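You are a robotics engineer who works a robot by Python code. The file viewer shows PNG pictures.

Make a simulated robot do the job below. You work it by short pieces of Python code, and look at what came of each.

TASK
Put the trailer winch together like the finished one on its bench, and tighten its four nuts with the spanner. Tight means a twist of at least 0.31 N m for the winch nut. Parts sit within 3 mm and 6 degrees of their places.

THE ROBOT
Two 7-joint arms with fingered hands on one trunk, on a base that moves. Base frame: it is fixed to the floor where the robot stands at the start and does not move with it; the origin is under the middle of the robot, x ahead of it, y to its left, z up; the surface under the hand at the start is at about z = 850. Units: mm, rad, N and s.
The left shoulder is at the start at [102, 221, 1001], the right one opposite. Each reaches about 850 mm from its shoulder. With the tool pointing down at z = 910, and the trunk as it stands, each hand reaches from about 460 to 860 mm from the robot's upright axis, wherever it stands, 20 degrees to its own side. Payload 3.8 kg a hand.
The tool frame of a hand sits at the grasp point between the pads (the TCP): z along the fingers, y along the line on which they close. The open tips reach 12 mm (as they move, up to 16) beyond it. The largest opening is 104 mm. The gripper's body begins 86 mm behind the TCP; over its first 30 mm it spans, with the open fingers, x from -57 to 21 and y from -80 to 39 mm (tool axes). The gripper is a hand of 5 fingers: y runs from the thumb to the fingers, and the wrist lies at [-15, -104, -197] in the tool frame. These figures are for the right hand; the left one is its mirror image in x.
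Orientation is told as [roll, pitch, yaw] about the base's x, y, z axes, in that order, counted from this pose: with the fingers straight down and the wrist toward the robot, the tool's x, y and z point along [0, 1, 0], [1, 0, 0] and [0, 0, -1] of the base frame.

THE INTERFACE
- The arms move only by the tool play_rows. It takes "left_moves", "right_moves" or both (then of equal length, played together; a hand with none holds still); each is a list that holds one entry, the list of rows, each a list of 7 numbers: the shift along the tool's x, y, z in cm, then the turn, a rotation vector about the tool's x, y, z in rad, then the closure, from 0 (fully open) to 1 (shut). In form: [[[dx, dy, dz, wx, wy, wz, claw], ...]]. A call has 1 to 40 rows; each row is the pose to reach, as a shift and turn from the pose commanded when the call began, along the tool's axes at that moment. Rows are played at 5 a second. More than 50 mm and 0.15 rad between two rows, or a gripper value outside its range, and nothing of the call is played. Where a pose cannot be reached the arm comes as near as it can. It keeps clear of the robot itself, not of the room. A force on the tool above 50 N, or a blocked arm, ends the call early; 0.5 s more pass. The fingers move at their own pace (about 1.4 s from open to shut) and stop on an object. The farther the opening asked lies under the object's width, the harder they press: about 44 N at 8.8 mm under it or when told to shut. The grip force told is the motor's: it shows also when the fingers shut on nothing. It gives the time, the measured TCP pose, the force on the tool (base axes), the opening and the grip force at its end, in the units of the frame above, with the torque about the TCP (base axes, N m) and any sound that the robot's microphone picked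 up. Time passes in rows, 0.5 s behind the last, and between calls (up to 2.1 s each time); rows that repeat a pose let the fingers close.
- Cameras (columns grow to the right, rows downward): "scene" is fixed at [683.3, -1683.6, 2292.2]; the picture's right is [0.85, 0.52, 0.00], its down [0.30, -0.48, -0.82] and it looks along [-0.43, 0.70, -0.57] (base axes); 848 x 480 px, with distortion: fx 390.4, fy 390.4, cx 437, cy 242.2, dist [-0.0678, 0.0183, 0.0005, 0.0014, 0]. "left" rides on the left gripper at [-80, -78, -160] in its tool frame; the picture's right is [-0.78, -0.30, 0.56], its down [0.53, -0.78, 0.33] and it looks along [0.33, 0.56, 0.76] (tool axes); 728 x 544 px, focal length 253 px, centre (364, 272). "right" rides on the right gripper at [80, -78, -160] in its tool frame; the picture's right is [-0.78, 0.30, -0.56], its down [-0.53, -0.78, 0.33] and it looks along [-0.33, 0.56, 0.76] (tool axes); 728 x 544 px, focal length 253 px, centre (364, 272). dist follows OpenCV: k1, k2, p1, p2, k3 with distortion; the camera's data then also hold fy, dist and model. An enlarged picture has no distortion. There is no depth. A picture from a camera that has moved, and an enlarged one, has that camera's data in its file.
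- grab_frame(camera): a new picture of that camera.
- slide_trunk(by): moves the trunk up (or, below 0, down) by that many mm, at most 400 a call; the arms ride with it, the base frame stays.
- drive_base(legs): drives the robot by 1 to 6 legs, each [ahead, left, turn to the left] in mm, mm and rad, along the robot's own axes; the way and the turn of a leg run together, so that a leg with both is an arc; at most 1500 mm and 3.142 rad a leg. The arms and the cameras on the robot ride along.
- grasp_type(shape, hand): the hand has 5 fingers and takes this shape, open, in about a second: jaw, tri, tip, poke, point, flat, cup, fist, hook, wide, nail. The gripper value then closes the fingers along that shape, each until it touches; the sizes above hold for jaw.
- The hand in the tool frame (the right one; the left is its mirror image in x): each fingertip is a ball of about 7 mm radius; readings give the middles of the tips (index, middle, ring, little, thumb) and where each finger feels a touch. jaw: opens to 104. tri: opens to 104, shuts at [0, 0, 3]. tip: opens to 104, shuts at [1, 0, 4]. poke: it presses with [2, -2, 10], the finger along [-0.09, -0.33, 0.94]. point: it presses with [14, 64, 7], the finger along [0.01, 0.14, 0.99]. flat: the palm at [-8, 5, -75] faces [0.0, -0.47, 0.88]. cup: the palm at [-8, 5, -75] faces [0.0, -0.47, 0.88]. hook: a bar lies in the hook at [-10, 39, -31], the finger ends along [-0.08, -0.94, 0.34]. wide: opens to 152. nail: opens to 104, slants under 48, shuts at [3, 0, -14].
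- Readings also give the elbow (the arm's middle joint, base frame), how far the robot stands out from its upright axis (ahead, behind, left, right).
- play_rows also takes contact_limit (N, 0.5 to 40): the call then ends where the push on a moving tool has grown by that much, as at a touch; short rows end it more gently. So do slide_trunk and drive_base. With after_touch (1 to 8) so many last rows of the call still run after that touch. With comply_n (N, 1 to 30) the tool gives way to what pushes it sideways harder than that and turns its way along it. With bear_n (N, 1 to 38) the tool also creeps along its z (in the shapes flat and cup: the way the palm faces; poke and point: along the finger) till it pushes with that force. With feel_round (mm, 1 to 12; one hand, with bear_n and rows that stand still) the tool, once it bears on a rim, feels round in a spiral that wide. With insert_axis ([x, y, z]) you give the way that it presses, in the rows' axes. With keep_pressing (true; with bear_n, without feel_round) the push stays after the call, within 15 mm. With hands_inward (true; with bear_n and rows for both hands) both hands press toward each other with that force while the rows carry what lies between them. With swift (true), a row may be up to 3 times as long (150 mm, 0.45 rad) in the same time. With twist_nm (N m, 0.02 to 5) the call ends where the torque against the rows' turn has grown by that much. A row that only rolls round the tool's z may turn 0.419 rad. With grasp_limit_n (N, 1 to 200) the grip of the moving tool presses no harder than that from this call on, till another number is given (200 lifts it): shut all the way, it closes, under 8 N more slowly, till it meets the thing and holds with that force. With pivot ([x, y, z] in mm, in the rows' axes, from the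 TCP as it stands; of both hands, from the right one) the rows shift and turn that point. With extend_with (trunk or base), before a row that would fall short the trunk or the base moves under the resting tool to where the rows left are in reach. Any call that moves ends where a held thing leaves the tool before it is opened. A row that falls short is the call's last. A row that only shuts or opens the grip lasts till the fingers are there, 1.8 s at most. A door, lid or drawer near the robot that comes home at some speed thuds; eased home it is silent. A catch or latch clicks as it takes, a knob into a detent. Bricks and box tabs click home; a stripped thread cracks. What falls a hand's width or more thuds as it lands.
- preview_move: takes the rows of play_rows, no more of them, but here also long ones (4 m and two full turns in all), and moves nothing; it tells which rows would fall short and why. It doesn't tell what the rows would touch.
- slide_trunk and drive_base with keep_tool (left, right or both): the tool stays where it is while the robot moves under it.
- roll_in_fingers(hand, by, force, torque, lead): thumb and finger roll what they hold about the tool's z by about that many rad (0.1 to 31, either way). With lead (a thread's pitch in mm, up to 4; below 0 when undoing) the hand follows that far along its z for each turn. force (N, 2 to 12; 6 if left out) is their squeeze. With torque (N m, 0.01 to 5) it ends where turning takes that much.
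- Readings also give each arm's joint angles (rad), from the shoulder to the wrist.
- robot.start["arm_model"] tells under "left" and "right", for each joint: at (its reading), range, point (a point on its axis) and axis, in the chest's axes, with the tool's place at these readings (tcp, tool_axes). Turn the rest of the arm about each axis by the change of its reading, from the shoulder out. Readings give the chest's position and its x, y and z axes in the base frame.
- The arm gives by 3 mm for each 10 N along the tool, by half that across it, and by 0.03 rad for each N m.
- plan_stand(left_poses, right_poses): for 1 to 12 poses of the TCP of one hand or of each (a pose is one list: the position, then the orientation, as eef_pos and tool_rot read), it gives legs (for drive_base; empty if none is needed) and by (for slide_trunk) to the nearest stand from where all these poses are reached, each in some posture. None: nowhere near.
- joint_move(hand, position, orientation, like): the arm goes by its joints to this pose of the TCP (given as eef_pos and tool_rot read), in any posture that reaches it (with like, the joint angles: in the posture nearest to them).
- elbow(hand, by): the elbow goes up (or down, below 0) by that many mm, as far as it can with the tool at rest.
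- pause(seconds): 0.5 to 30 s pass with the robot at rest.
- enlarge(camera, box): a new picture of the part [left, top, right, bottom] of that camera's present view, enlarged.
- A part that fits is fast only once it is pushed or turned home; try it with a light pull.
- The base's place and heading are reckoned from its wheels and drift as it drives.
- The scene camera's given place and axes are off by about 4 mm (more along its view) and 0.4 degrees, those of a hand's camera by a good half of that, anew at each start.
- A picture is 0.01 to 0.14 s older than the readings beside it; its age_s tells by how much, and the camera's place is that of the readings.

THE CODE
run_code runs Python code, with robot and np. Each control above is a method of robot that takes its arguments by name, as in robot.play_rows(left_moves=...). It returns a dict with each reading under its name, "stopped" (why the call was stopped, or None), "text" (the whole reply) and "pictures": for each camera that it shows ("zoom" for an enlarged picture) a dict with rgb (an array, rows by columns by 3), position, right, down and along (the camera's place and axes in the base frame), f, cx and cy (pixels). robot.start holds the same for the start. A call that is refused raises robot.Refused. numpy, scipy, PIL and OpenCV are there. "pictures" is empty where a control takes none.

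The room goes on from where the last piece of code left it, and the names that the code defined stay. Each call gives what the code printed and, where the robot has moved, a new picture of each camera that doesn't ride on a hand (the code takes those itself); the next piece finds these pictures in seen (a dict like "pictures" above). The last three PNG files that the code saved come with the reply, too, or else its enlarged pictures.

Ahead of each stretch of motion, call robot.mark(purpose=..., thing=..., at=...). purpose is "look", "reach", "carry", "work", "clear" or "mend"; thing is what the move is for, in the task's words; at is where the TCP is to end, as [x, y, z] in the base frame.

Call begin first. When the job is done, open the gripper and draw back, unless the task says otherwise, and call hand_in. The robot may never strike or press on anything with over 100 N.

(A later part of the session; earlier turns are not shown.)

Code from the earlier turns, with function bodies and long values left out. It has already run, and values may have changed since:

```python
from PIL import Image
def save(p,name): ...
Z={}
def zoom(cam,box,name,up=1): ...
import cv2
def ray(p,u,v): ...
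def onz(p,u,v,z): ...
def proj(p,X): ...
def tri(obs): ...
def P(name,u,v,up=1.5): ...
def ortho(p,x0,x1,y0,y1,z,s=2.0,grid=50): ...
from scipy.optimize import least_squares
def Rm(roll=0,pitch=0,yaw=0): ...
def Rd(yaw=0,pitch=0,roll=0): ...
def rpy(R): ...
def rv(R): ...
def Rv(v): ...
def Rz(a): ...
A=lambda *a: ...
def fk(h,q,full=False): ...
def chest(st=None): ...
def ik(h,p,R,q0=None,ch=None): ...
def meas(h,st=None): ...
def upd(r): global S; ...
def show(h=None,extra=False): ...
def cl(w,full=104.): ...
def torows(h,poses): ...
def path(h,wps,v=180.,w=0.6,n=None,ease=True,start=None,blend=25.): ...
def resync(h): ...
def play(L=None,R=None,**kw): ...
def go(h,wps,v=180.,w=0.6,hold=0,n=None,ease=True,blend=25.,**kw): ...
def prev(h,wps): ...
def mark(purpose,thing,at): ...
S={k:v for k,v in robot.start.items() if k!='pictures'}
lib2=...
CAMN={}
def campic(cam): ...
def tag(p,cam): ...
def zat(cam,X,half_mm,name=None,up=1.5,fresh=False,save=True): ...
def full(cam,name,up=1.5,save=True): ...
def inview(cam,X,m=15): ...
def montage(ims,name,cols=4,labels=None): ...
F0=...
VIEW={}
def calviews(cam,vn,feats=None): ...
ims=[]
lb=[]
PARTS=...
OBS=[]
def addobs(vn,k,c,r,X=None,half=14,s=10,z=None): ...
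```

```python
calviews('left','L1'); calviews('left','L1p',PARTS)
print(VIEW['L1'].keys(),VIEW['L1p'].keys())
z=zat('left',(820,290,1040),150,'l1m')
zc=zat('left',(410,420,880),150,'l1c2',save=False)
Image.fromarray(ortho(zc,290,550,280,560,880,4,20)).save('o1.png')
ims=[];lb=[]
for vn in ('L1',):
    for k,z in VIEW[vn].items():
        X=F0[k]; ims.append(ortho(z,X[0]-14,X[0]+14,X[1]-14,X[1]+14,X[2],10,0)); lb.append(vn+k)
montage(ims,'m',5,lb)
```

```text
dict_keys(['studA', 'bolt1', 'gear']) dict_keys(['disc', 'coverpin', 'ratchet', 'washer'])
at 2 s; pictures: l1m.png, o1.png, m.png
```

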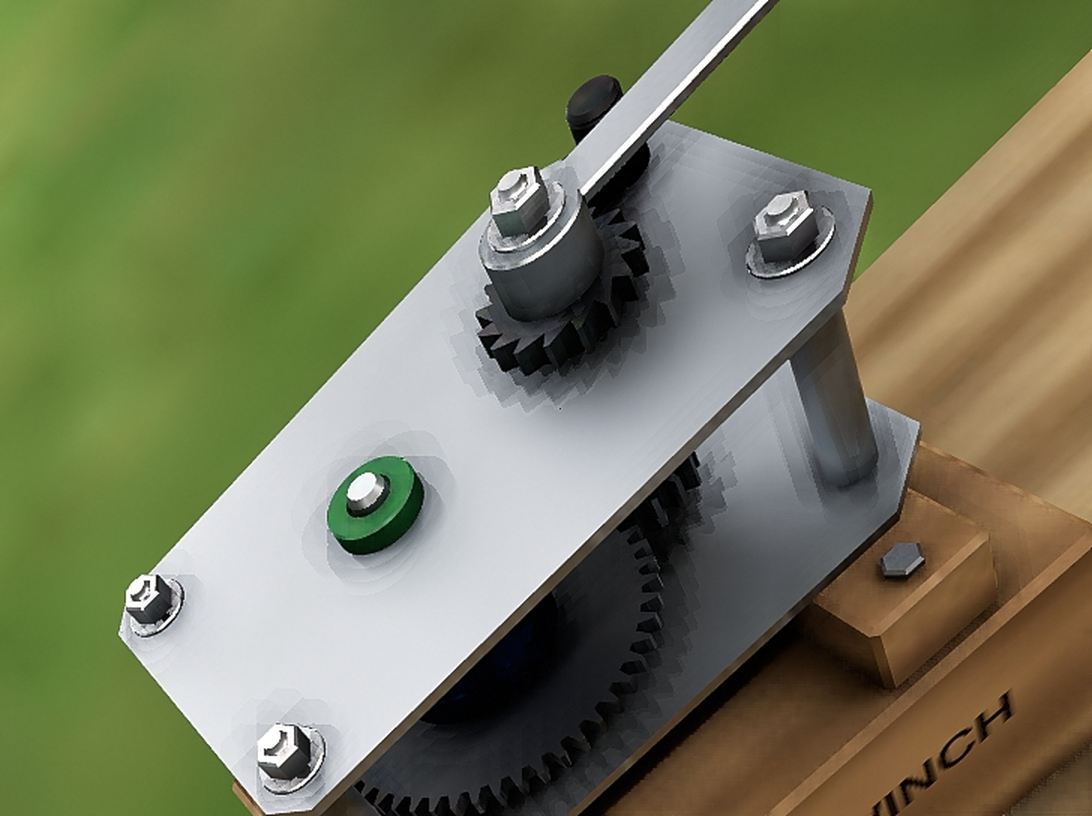

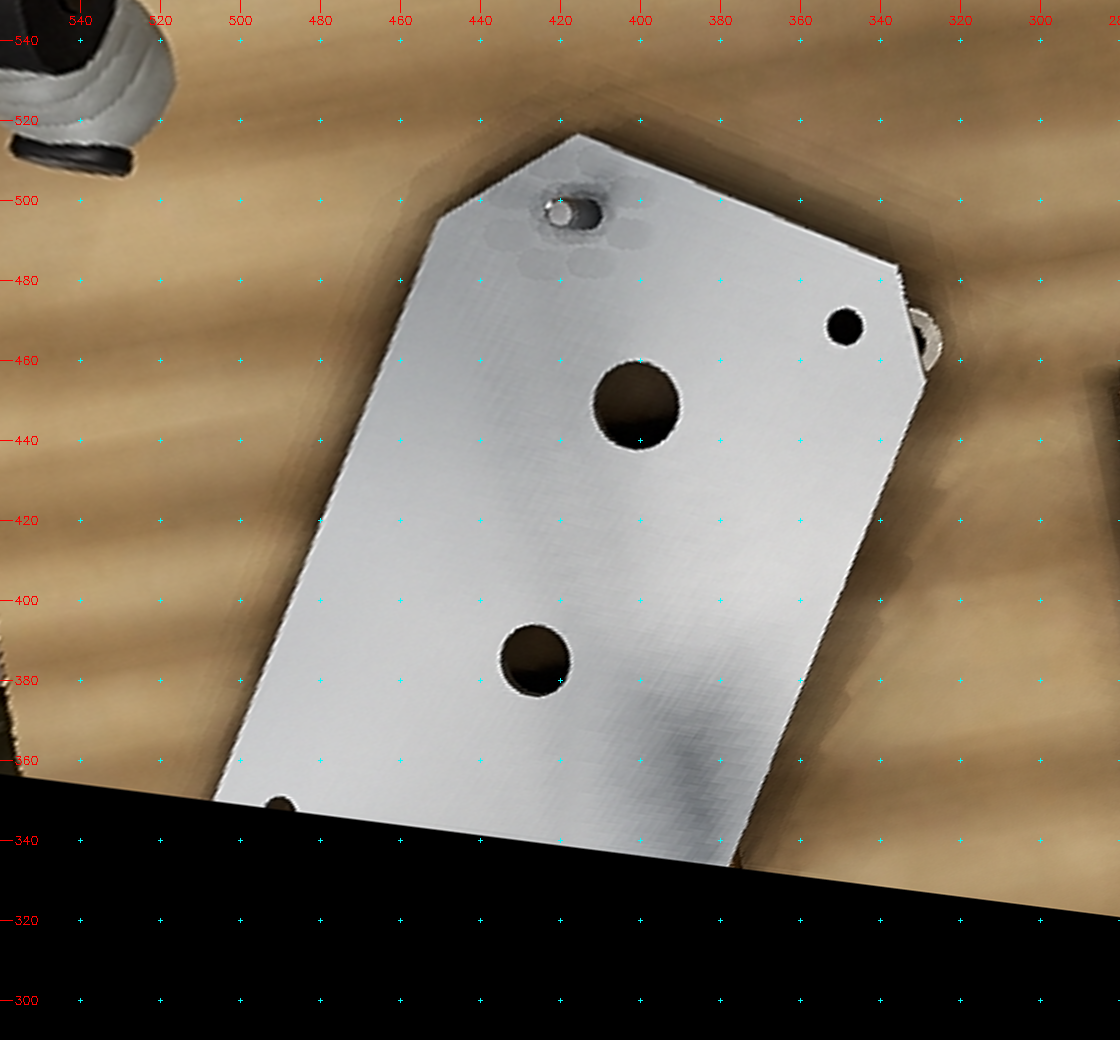

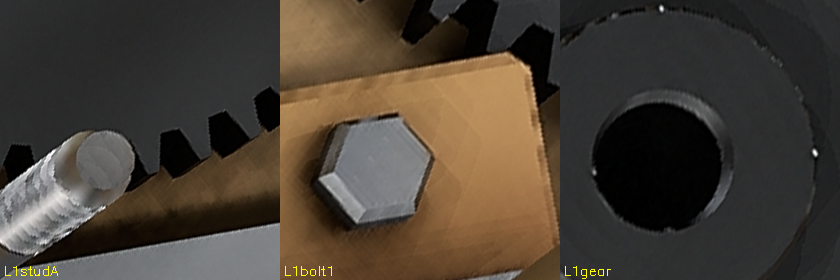

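```python
for k,cr in zip(['studA','bolt1','gear'],[(103,160),(102,164),(104,160)]): addobs('L1',k,*cr)
Z['L1_pawl']=zat('left',(870,200,1085),30,'l1pawl',save=False)
mark('look','finished winch',(590,390,990))
go('left',[((590,390,990),Rd(0,-25))]); show('left')
full('left','l2f'); zat('left',(820,280,1040),95,'l2w'); zat('left',(835,235,1085),45,'l2r')
```

```text
left pos [589.8, 389.7, 990.9] rpy [ -0.2 -24.8  -0.1] F [-0.5, 0.4, 0.0] T [-0.01, -0.03, 0.01] w 103.7 gf 0.1 q [1.841, 1.592, -1.134, 2.016, 1.246, -0.937, 0.536]
   | left joints allow a turn about the tool's z of: [3.142, -2.618]
at 5 s; pictures: scene, l2f.png, l2w.png, l2r.png
```

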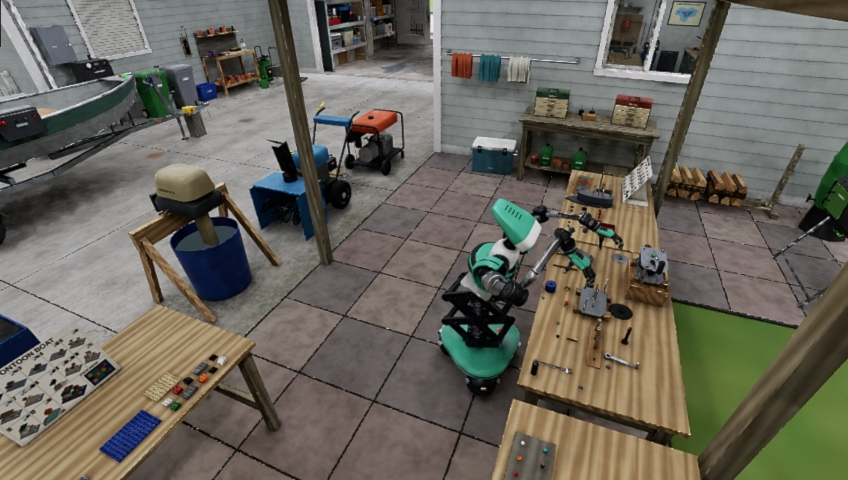

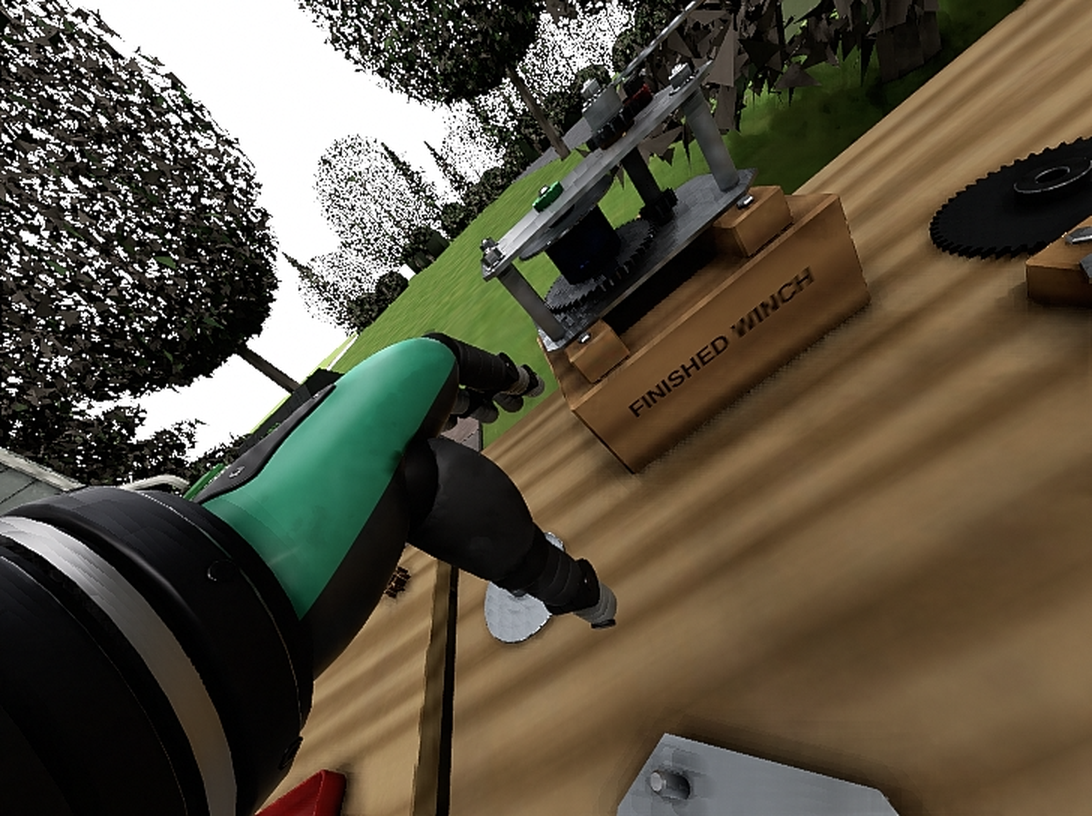

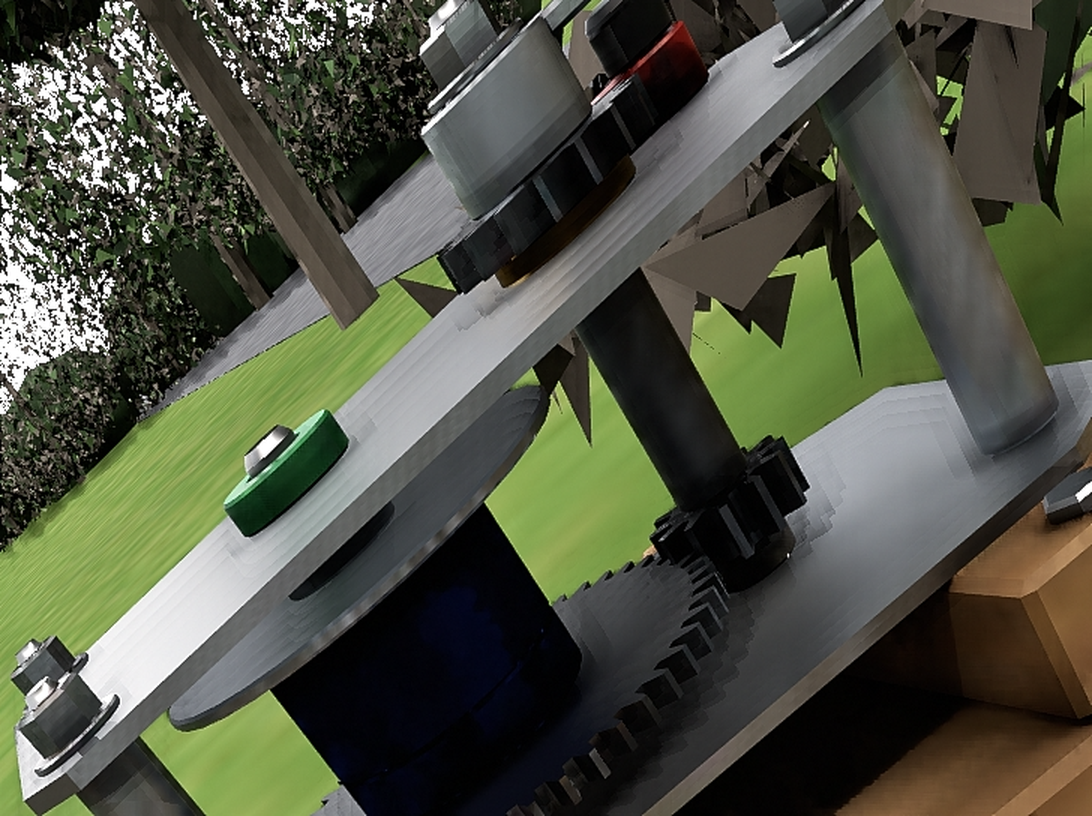

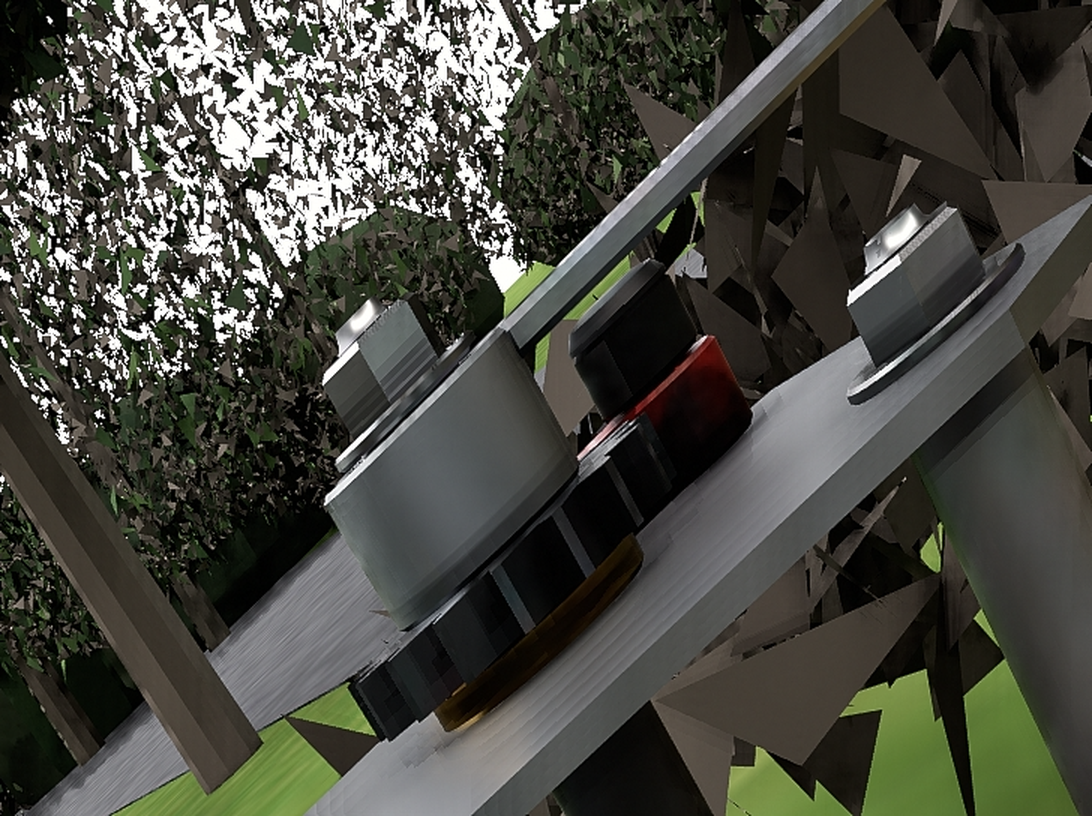

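```python
mf={'axle':[P('l1m',364,490),P('s5',619,187),P('l2w',267,444)],
'pin':[P('l1m',513,183),P('s5',667,233),P('l2r',355,318)],
'C':[P('l1m',781,207),P('s5',496,348),P('l2r',893,230),P('l5',700,495)],
'B':[P('l1m',277,739),P('s5',452,52),P('l2w',40,688)],
'A':[P('l1m',143,589),P('s5',762,110),P('l2w',26,646)],
'cap':[P('l1m',596,96),P('l2r',615,302),P('l5',502,224)]}
MF={}
for k,v in mf.items():
    X,r=tri(v); MF[k]=X; print(k,X.round(1),r)
def side(p,O,e,a0,a1,z0,z1,s=6,grid=10,gain=1.0):
    a=np.arange(a0,a1,1/s); zz=np.arange(z1,z0,-1/s); Zg,Ag=np.meshgrid(zz,a,indexing='ij')
    X=np.stack([O[0]+Ag*e[0],O[1]+Ag*e[1],Zg],-1); uv=proj(p,X).astype(np.float32)
    im=cv2.remap(np.asarray(p['rgb']).astype(np.uint8),uv[...,0],uv[...,1],cv2.INTER_CUBIC)
    if gain!=1: im=(255*(im/255.)**gain).astype(np.uint8)
    im=np.ascontiguousarray(im)
    if grid:
        for z in np.arange(np.ceil(z0/grid)*grid,z1,grid):
            r=int(round((z1-z)*s)); cv2.putText(im,'%g'%z,(2,r+4),0,0.4,(255,0,0),1)
            for y in np.arange(np.ceil(a0/grid)*grid,a1,grid):
                c=int(round((y-a0)*s)); cv2.drawMarker(im,(c,r),(0,255,255),cv2.MARKER_CROSS,4,1)
        for y in np.arange(np.ceil(a0/grid)*grid,a1,grid):
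            cv2.putText(im,'%g'%y,(int((y-a0)*s)-8,12),0,0.4,(255,0,0),1)
    return im
e=MF['pin'][:2]-MF['axle'][:2]; print(np.linalg.norm(e),np.degrees(np.arctan2(e[1],e[0]))); e/=np.linalg.norm(e)
zz=zat('left',(822,275,1045),125,'l2w2',save=False)
Image.fromarray(side(zz,MF['axle'],e,-85,135,975,1125,6,10,0.55)).save('o1.png')
z1=zat('left',(830,235,1000),20,'l2p',save=False)
Image.fromarray(side(z1,MF['axle'],e,40,100,980,1025,16,5,0.45)).save('o2.png')
z1=zat('left',(820,305,1025),55,'l2d',save=False)
Image.fromarray(side(z1,MF['axle'],e,-65,65,980,1090,8,10,0.45)).save('o3.png')
```

```text
axle [ 811.4  320.1 1077.8] [1.38 4.05 3.33]
pin [ 824.2  250.  1109.7] [1.54 3.08 1.95]
C [ 788.3  204.3 1078.1] [1.03 3.61 2.29 1.23]
B [ 752.9  375.2 1078.3] [1.51 3.95 2.76]
A [ 847.2  391.8 1078.2] [2.36 4.58 2.71]
cap [ 859.1  214.6 1088.1] [0.79 0.72 0.31]
71.27964720331731 -79.65973331328678
at 5 s; pictures: o1.png, o2.png, o3.png
```

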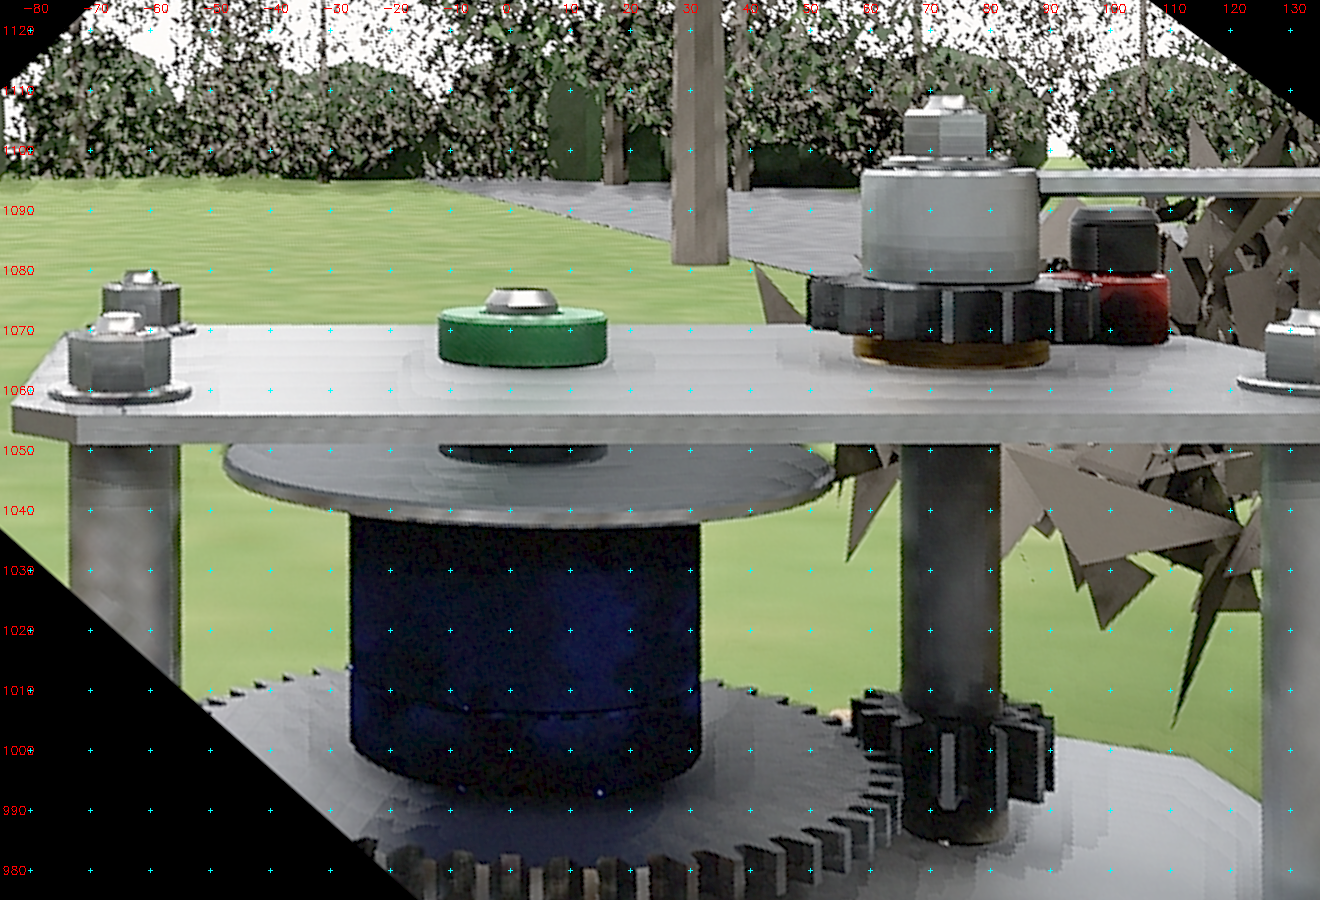

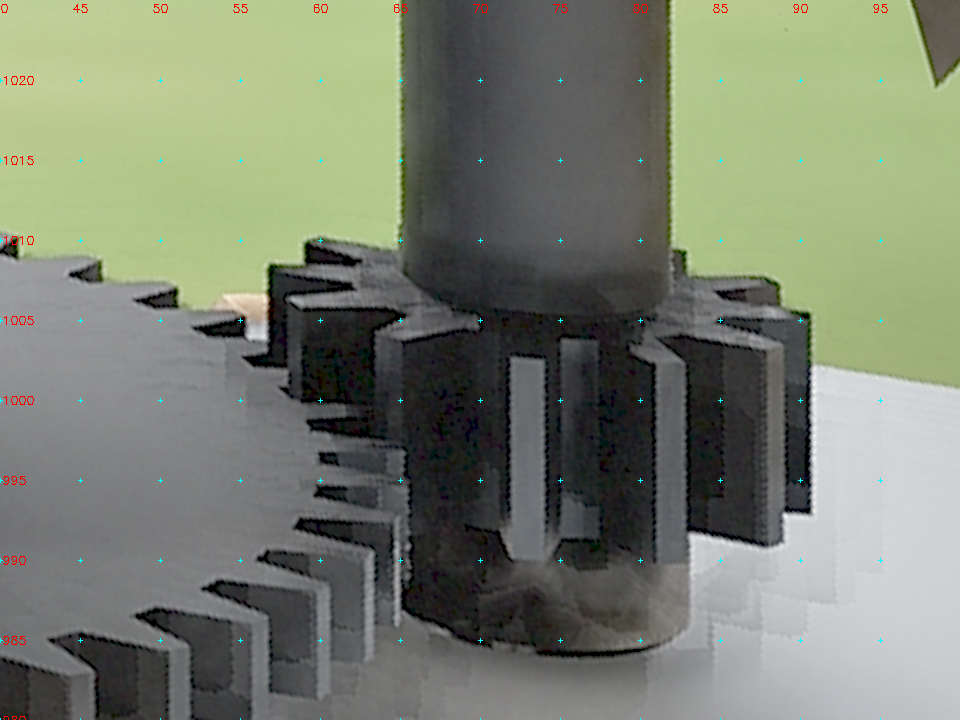

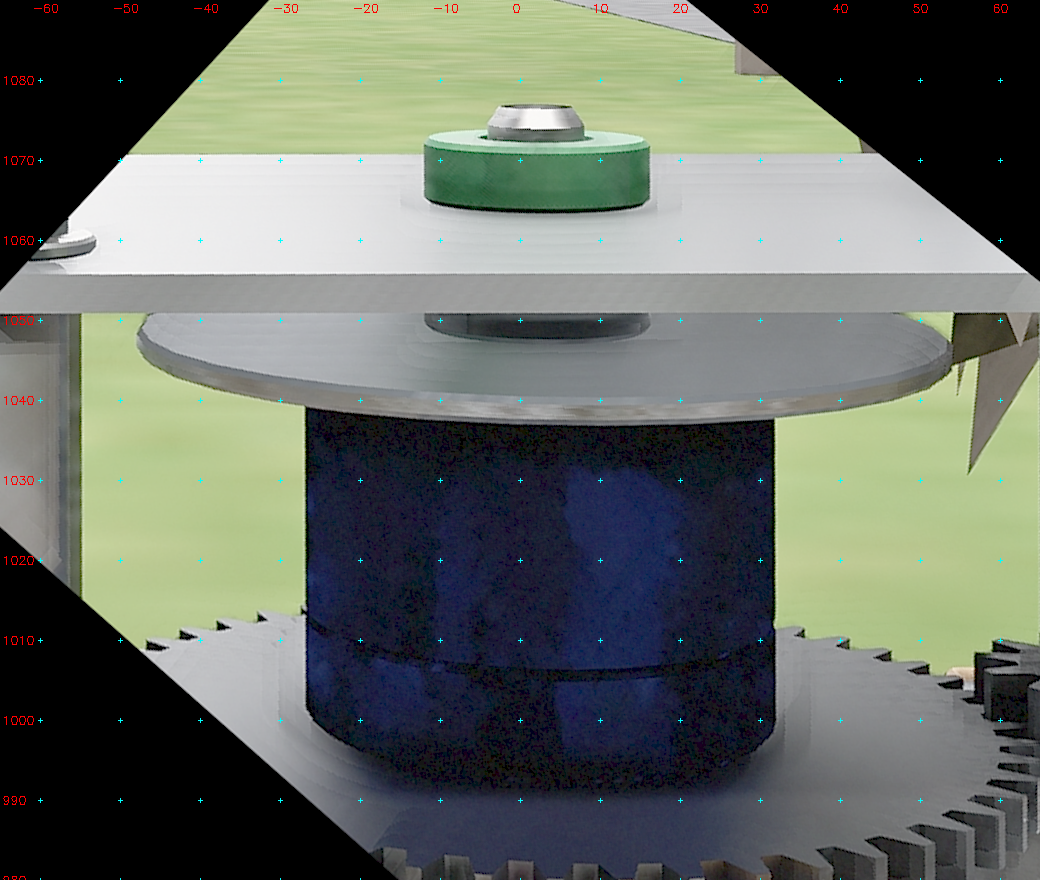

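```python
zat('left',(495,400,885),45,'l2c')
calviews('left','L2'); calviews('left','L2p',PARTS); print(VIEW['L2'].keys(),VIEW['L2p'].keys())
zat('scene',(410,420,880),110,'sc',fresh=True)
Image.fromarray(np.asarray(Z['L1_pawl']['rgb']).astype(np.uint8)).point(lambda v:255*(v/255)**0.5).resize((1092,816)).save('o1.png')
```

```text
dict_keys(['gear']) dict_keys(['disc', 'coverpin'])
at 5 s; pictures: l2c.png, sc.png, o1.png
```

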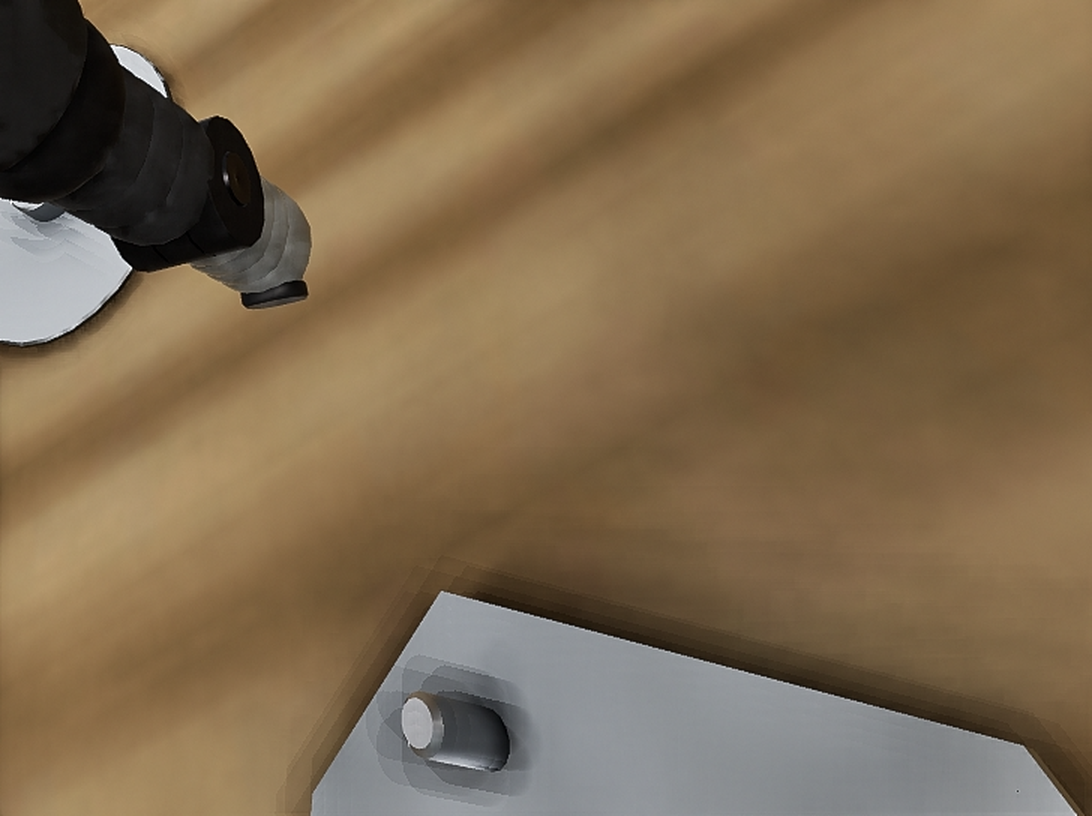

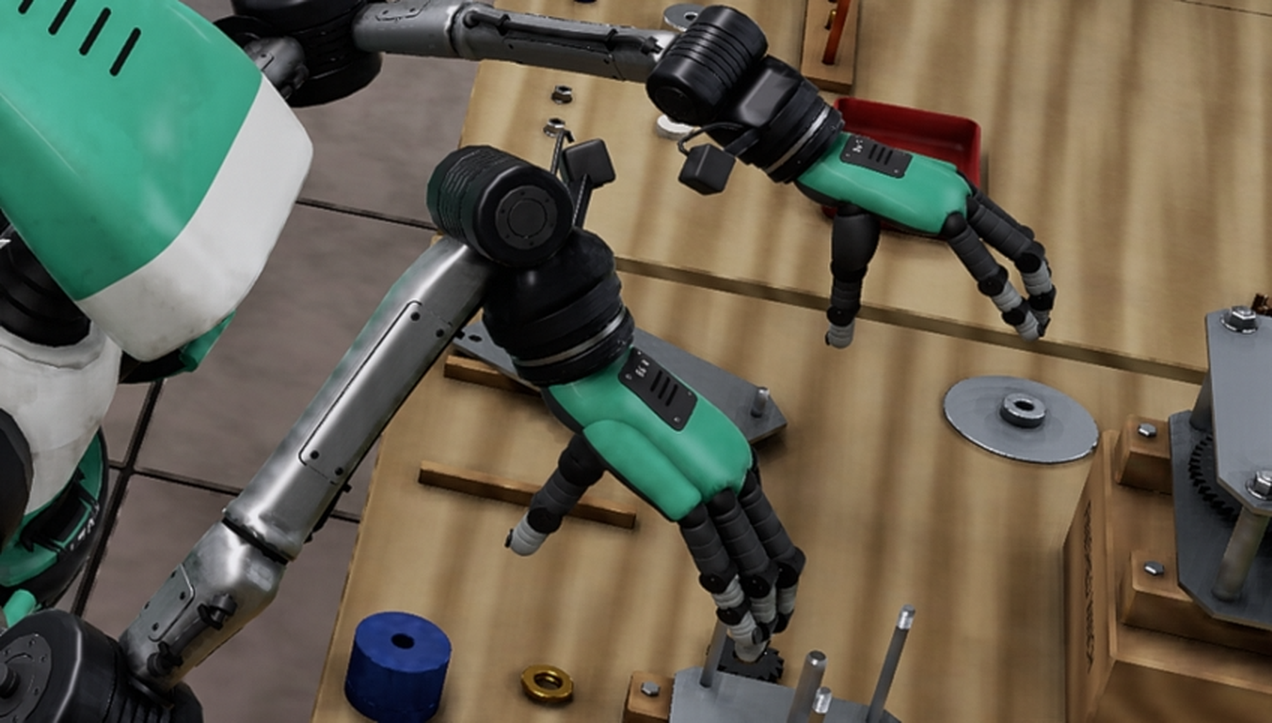

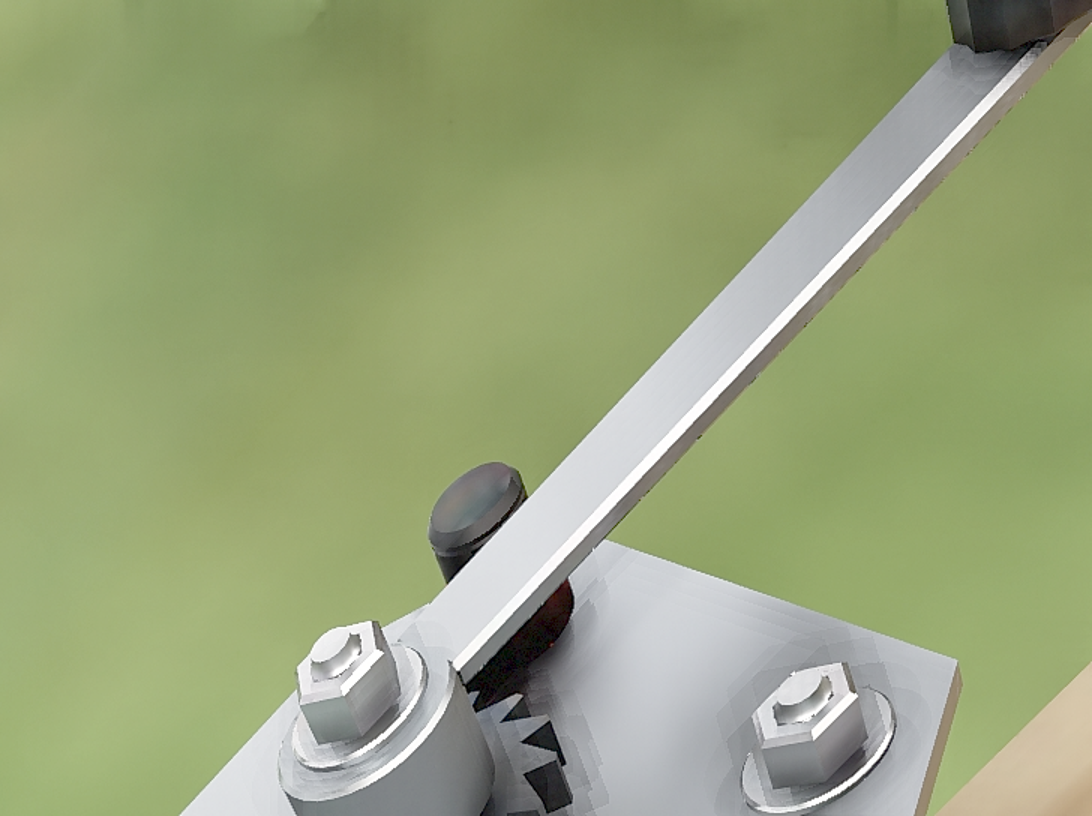

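```python
def tiles(lst,name='m',half=14,s=10,cols=5,gain=1.0):
    global TL; TL=[]; ims=[];lb=[]
    for it in lst:
        vn,k=it[:2]; X=it[2] if len(it)>2 else (F0[k] if k in F0 else PARTS[k]); z=it[3] if len(it)>3 else VIEW[vn][k]
        im=ortho(z,X[0]-half,X[0]+half,X[1]-half,X[1]+half,X[2],s,0)[:int(2*half*s),:int(2*half*s)]
        if gain!=1: im=(255*(im/255.)**gain).astype(np.uint8)
        ims.append(im); lb.append(vn+' '+k); TL.append((vn.rstrip('p'),k,X,z,half,s,cols))
    montage(ims,name,cols,lb)
def clicks(pts):
    for (c,r) in pts:
        half,s,cols=TL[0][4:]; W=int(2*half*s); i=int(r//W)*cols+int(c//W); vn,k,X,z=TL[i][:4]
        addobs(vn,k,c%W,r%W,X,half,s,z)
tiles([('L0p',k) for k in ['spacer1','spacer2','pinion','crankhub','crankpin','drum','brass','disc','coverpin','pawl','ratchet','washer']]+[('L1p',k) for k in VIEW['L1p']]+[('L2','gear'),('L2p','coverpin')]+[('R0p',k) for k in VIEW['R0p']],half=20,s=6,cols=6,gain=0.7)
```

```text
at 5 s; pictures: m.png
```

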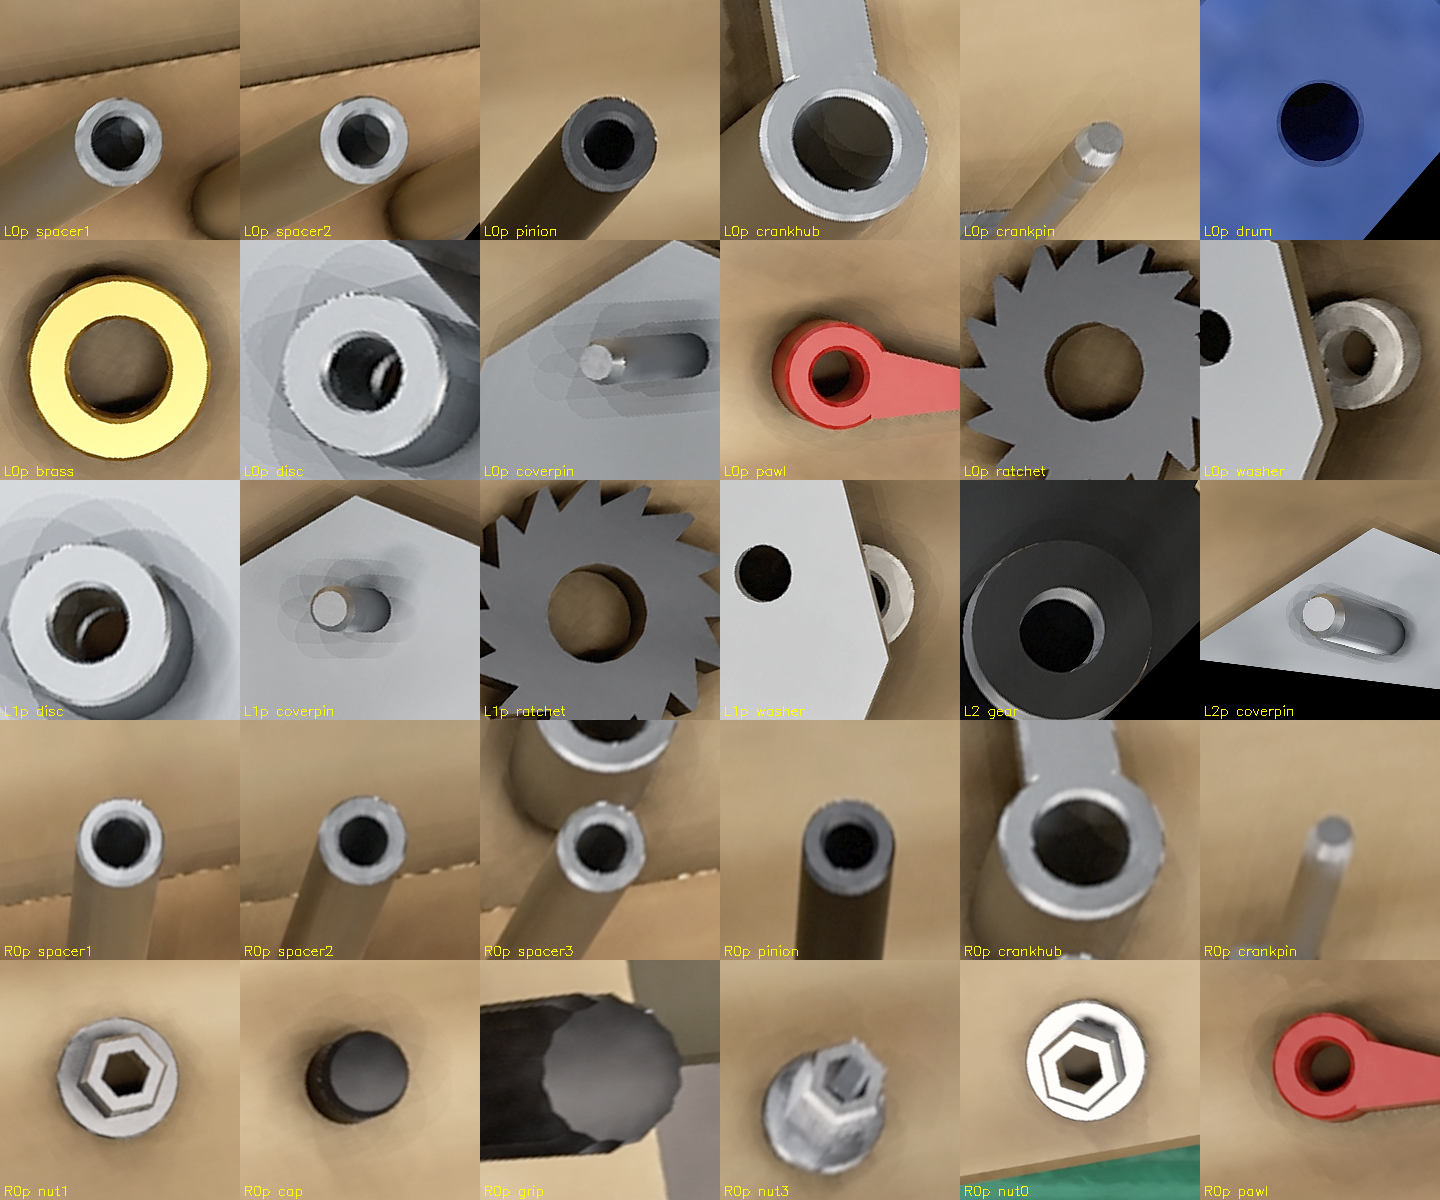

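```python
clicks([(119,141),(365,139),(610,144),(846,143),(1105,136),(1320,122),(119,368),(362,374),(595,361),(838,375),(1095,370),(1356,356),
(88,623),(329,607),(597,613),(1062,629),(1319,612),(121,842),(363,840),(602,846),(850,845),(1082,838),(1333,831),(124,1074),(369,1068),(616,1068),(851,1073),(1079,1071),(1323,1065)])
campic('scene'); CAMN['scene_t']=S['time']
VIEW['S']={k:zat('scene',X,15) for k,X in {**F0,**PARTS,'nut4':(686,-522,868)}.items()}
PARTS['nut4']=(686,-522,868)
tiles([('S',k) for k in VIEW['S']],half=20,s=6,cols=6,gain=0.7)
```

```text
at 5 s; pictures: m.png
```

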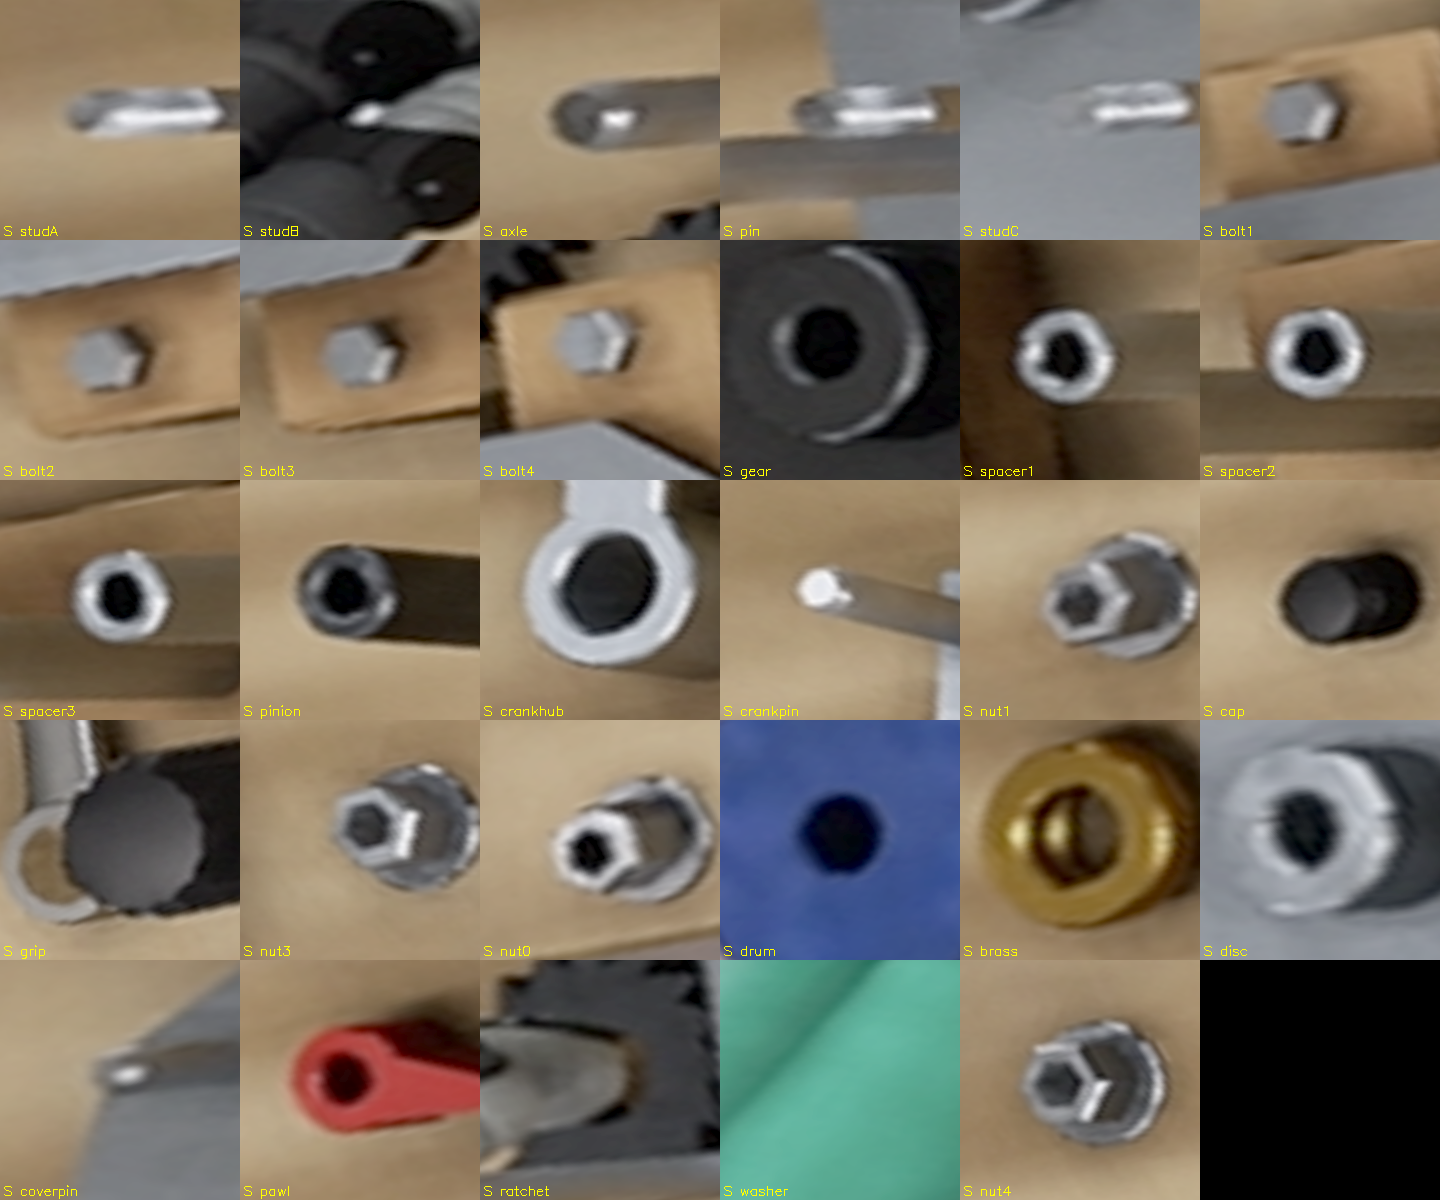

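```python
clicks([(84,112),(577,118),(810,112),(1292,112),(98,359),(350,356),(583,342),(820,344),(1065,356),(1316,353),(121,597),(346,591),(605,584),(819,588),(1079,603),(1319,602),(133,840),(368,826),(589,853),(841,834),(1076,836),(1302,830),(340,1078),(1057,1084)])
def addpix(vn,k,name,u,v):
    p,uu,vv=P(name,u,v); p=dict(p); p['cam']={'L':'left','R':'right','S':'scene'}[vn[0]]; OBS.append((vn,k,p,uu,vv))
for k,vs in {'m_axle':[('L1','l1m',364,490),('S','s5',619,187),('L2','l2w',267,444)],
'm_pin':[('L1','l1m',513,183),('S','s5',667,233),('L2','l2r',355,318)],
'm_C':[('L1','l1m',781,207),('S','s5',496,348),('L2','l2r',893,230),('L0','l5',700,495)],
'm_B':[('L1','l1m',277,739),('S','s5',452,52),('L2','l2w',40,688)],
'm_A':[('L1','l1m',143,589),('S','s5',762,110),('L2','l2w',26,646)],
'm_cap':[('L1','l1m',596,96),('L0','l5',502,224)],
'cv_c1':[('L0','l3',419,411),('L1','l1c',399,173),('L2','l2c',442,592),('S','s6',904,386)],
'cv_c2':[('L0','l3',585,449),('L1','l1c',666,182),('L2','l2c',1024,745)],
'cv_c0':[('L0','l3',377,490),('L1','l1c',345,266),('L2','l2c',312,793)],
'cv_c3':[('L0','l3',629,527),('L1','l1c',751,264)],
'cv_hC':[('L0','l3',575,498),('L1','l1c',659,243)],
'cv_hP':[('L0','l3',497,584),('L1','l1c',544,361)],
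'cv_hX':[('L0','l3',507,797),('L1','l1c',590,617)],
}.items():
    for vn,nm,u,v in vs: addpix(vn,k,nm,u,v)
lib3=r'''
CAL={c:np.zeros(6) for c in ('left','right','scene')}; VC={}; FX={}
def corr(p,cal=None,vc=None):
    cal=CAL[p['cam']] if cal is None else cal
    Rn=np.array([p['right'],p['down'],p['along']],float).T
    U,_,Vt=np.linalg.svd(Rn); Rn=U@Vt
    pos=np.array(p['position'],float)+Rn@cal[:3]; R=Rn@Rv(cal[3:])
    if vc is not None:
        t=np.array(p['position'],float)+Rn@A(0,0,190); pos=t+Rv(vc[3:])@(pos-t)+vc[:3]; R=Rv(vc[3:])@R
    q=dict(p); q.update(position=pos,right=R[:,0],down=R[:,1],along=R[:,2]); return q
def cp(p,vn=None): return corr(p,None,VC.get(vn))
def ba(verbose=True,fix={}):
    ks=sorted({o[1] for o in OBS}); ks=[k for k in ks if len({o[0] for o in OBS if o[1]==k})>1]
    ob=[o for o in OBS if o[1] in ks]; vs=sorted({o[0] for o in ob if o[0][0]!='S'}); cams=['left','right','scene']
    X0=[FX[k] if k in FX else tri([(cp(o[2]),o[3],o[4]) for o in ob if o[1]==k])[0] for k in ks]
    x0=np.r_[np.ravel([CAL[c] for c in cams]),np.ravel([VC.get(v,np.zeros(6)) for v in vs]),np.ravel(X0)]
    nv=18+6*len(vs); byv={}
    for o in ob: byv.setdefault(o[0],[]).append(o)
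    pre={v:(os[0][2],np.array([ks.index(o[1]) for o in os]),np.array([[(o[3]-o[2]['cx'])/o[2]['f'],(o[4]-o[2]['cy'])/o[2]['f'],1] for o in os]),np.array([(0.45 if v[0]=='S' else 0.17)*(3 if o[1][:2] in('m_','cv') else 1) for o in os])) for v,os in byv.items()}
    def res(x,raw=False):
        X=x[nv:].reshape(-1,3); out=[]; rw={}
        for v,(p,idx,d,sg) in pre.items():
            ci=cams.index(p['cam']); q=corr(p,x[6*ci:6*ci+6],x[18+6*vs.index(v):24+6*vs.index(v)] if v in vs else None)
            R=np.array([q['right'],q['down'],q['along']]); Y=(X[idx]-q['position'])@R.T; dn=d/np.linalg.norm(d,axis=1)[:,None]
            e=Y-dn*(Y*dn).sum(1)[:,None]; out.append((e/sg[:,None]).ravel()); rw[v]=np.linalg.norm(e,axis=1)
        if raw: return rw
        out.append(x[:18]/np.r_[[1.5]*3,[0.003]*3,[1.5]*3,[0.003]*3,[4]*3,[0.006]*3])
        out.append(x[18:nv]/np.tile([0.35]*3+[0.0012]*3,len(vs)))
        for k,(ax,val,sg) in fix.items(): out.append([(X[ks.index(k)][ax]-val)/sg])
        return np.concatenate(out)
    r=least_squares(res,x0,loss='soft_l1',f_scale=2.0,x_scale='jac'); x=r.x
    for i,c in enumerate(cams): CAL[c]=x[6*i:6*i+6]
    for i,v in enumerate(vs): VC[v]=x[18+6*i:24+6*i]
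    for i,k in enumerate(ks): FX[k]=x[nv+3*i:nv+3*i+3]
    cov=np.linalg.pinv(r.jac.T@r.jac); sd=np.sqrt(np.diag(cov))
    if verbose:
        for i,c in enumerate(cams): print(c,CAL[c][:3].round(2),(CAL[c][3:]*1000).round(1),'sd',sd[6*i:6*i+3].round(2),(sd[6*i+3:6*i+6]*1000).round(1))
        rw=res(x,True)
        for v in rw: print(v,'rms %.2f'%np.sqrt((rw[v]**2).mean()),[(o[1],round(e,1)) for o,e in zip(byv[v],rw[v]) if e>0.9], (VC[v]*[1,1,1,1e3,1e3,1e3]).round(1) if v in VC else '')
        if verbose>1:
            for i,k in enumerate(ks): print(k,FX[k].round(1),sd[nv+3*i:nv+3*i+3].round(1))
'''
open('lib3.py','w').write(lib3); exec(lib3)
ba(2)
```

```text
left [ 0.03 -0.83  1.78] [ 0.9 -1.5 -0.9] sd [1.12 1.09 1.05] [1.5 1.7 1.6]
right [ 0.98  0.49 -2.69] [-2.  -0.2 -0.7] sd [1.13 1.06 1.18] [2.1 1.6 1.6]
scene [-0.99  0.76  4.39] [-1.   0.9  2.9] sd [2.84 2.87 3.3 ] [1.5 1.2 2.1]
L0 rms 0.20 [('cv_c0', np.float64(0.9))] [-0.  -0.1  0.2 -0.5 -0.7  0.6]
R0 rms 0.08 [] [-0.1 -0.   0.1 -0.   0.3 -0. ]
L1 rms 0.24 [] [ 0.2 -0.7 -0.3 -1.4 -0.4 -0.7]
L2 rms 0.27 [] [-0.1  1.1 -0.   1.8  1.   1.1]
S rms 0.55 [('m_pin', np.float64(1.8)), ('m_C', np.float64(1.4)), ('m_A', np.float64(1.3))] 
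axle [598.9  38.5 976.7] [1.1 1.3 1.1]
bolt1 [668.2 101.2 886.8] [1.1 1.4 1.1]
bolt2 [512.7  74.1 886.7] [1.2 1.3 1.3]
bolt3 [537.5 -68.8 887.3] [1.2 1.3 1.3]
bolt4 [693.1 -41.6 887.2] [1.2 1.3 1.2]
brass [452.8  78.8 860.3] [1.3 1.3 1.4]
cap [ 511.7 -290.5  864.3] [1.4 1.3 1.4]
coverpin [498.9 416.4 891.9] [1.2 1.5 1.4]
crankhub [ 746.8 -298.9  873.1] [1.4 1.4 1.3]
crankpin [ 873.3 -289.4  886.1] [1.4 1.4 1.3]
cv_c0 [497.2 451.7 869.8] [1.3 1.9 2.3]
cv_c1 [519.6 416.7 869.9] [1.2 1.7 1.8]
cv_c2 [486.  335.4 878.9] [1.2 1.5 1.9]
cv_c3 [457.4 327.4 880.7] [1.3 1.5 2.1]
cv_hC [471.  347.9 878.2] [1.3 1.6 2.1]
cv_hP [450.7 401.4 871.3] [1.3 1.7 2.3]
cv_hX [385.  427.7 868.1] [1.4 1.8 2.4]
disc [654.3 528.4 866.1] [1.2 1.8 1.4]
drum [372.   24.2 897.5] [1.3 1.3 1.4]
gear [743.9  45.4 871. ] [1.2 1.4 1.2]
grip [ 484.2 -548.1  921.9] [1.6 1.5 1.5]
m_A [ 847.7  391.  1076.3] [1.4 1.6 1.1]
m_B [ 754.5  374.7 1076.1] [1.3 1.5 1.1]
m_C [ 791.1  204.  1076.2] [1.1 1.4 1. ]
m_axle [ 813.5  319.7 1075.5] [1.3 1.5 1.1]
m_cap [ 860.4  214.9 1088.6] [1.5 1.4 1.3]
m_pin [ 825.5  249.8 1108.1] [1.3 1.5 1.1]
nut0 [360.6 -63.  862.4] [1.4 1.3 1.6]
nut1 [ 487.6 -202.9  862.4] [1.4 1.3 1.4]
nut3 [ 762.4 -350.6  863.4] [1.5 1.4 1.3]
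pawl [480.6 -38.9 865. ] [1.3 1.3 1.3]
pin [ 611.1  -31.5 1008.7] [1.1 1.2 1.1]
pinion [ 800.3 -162.1  954. ] [1.2 1.3 1.2]
ratchet [553.3 166.3 860.6] [1.2 1.4 1.3]
spacer1 [ 663.6 -158.4  932. ] [1.2 1.3 1.2]
spacer2 [ 673.9 -217.4  932.1] [1.3 1.3 1.2]
spacer3 [ 684.3 -276.5  932. ] [1.3 1.3 1.3]
studA [635.1 110.7 976.6] [1.1 1.3 1. ]
studB [540.3  94.2 976.8] [1.1 1.3 1.2]
studC [576.6 -77.3 976. ] [1.2 1.2 1.2]
at 5 s; pictures: none, as the robot has not moved
```

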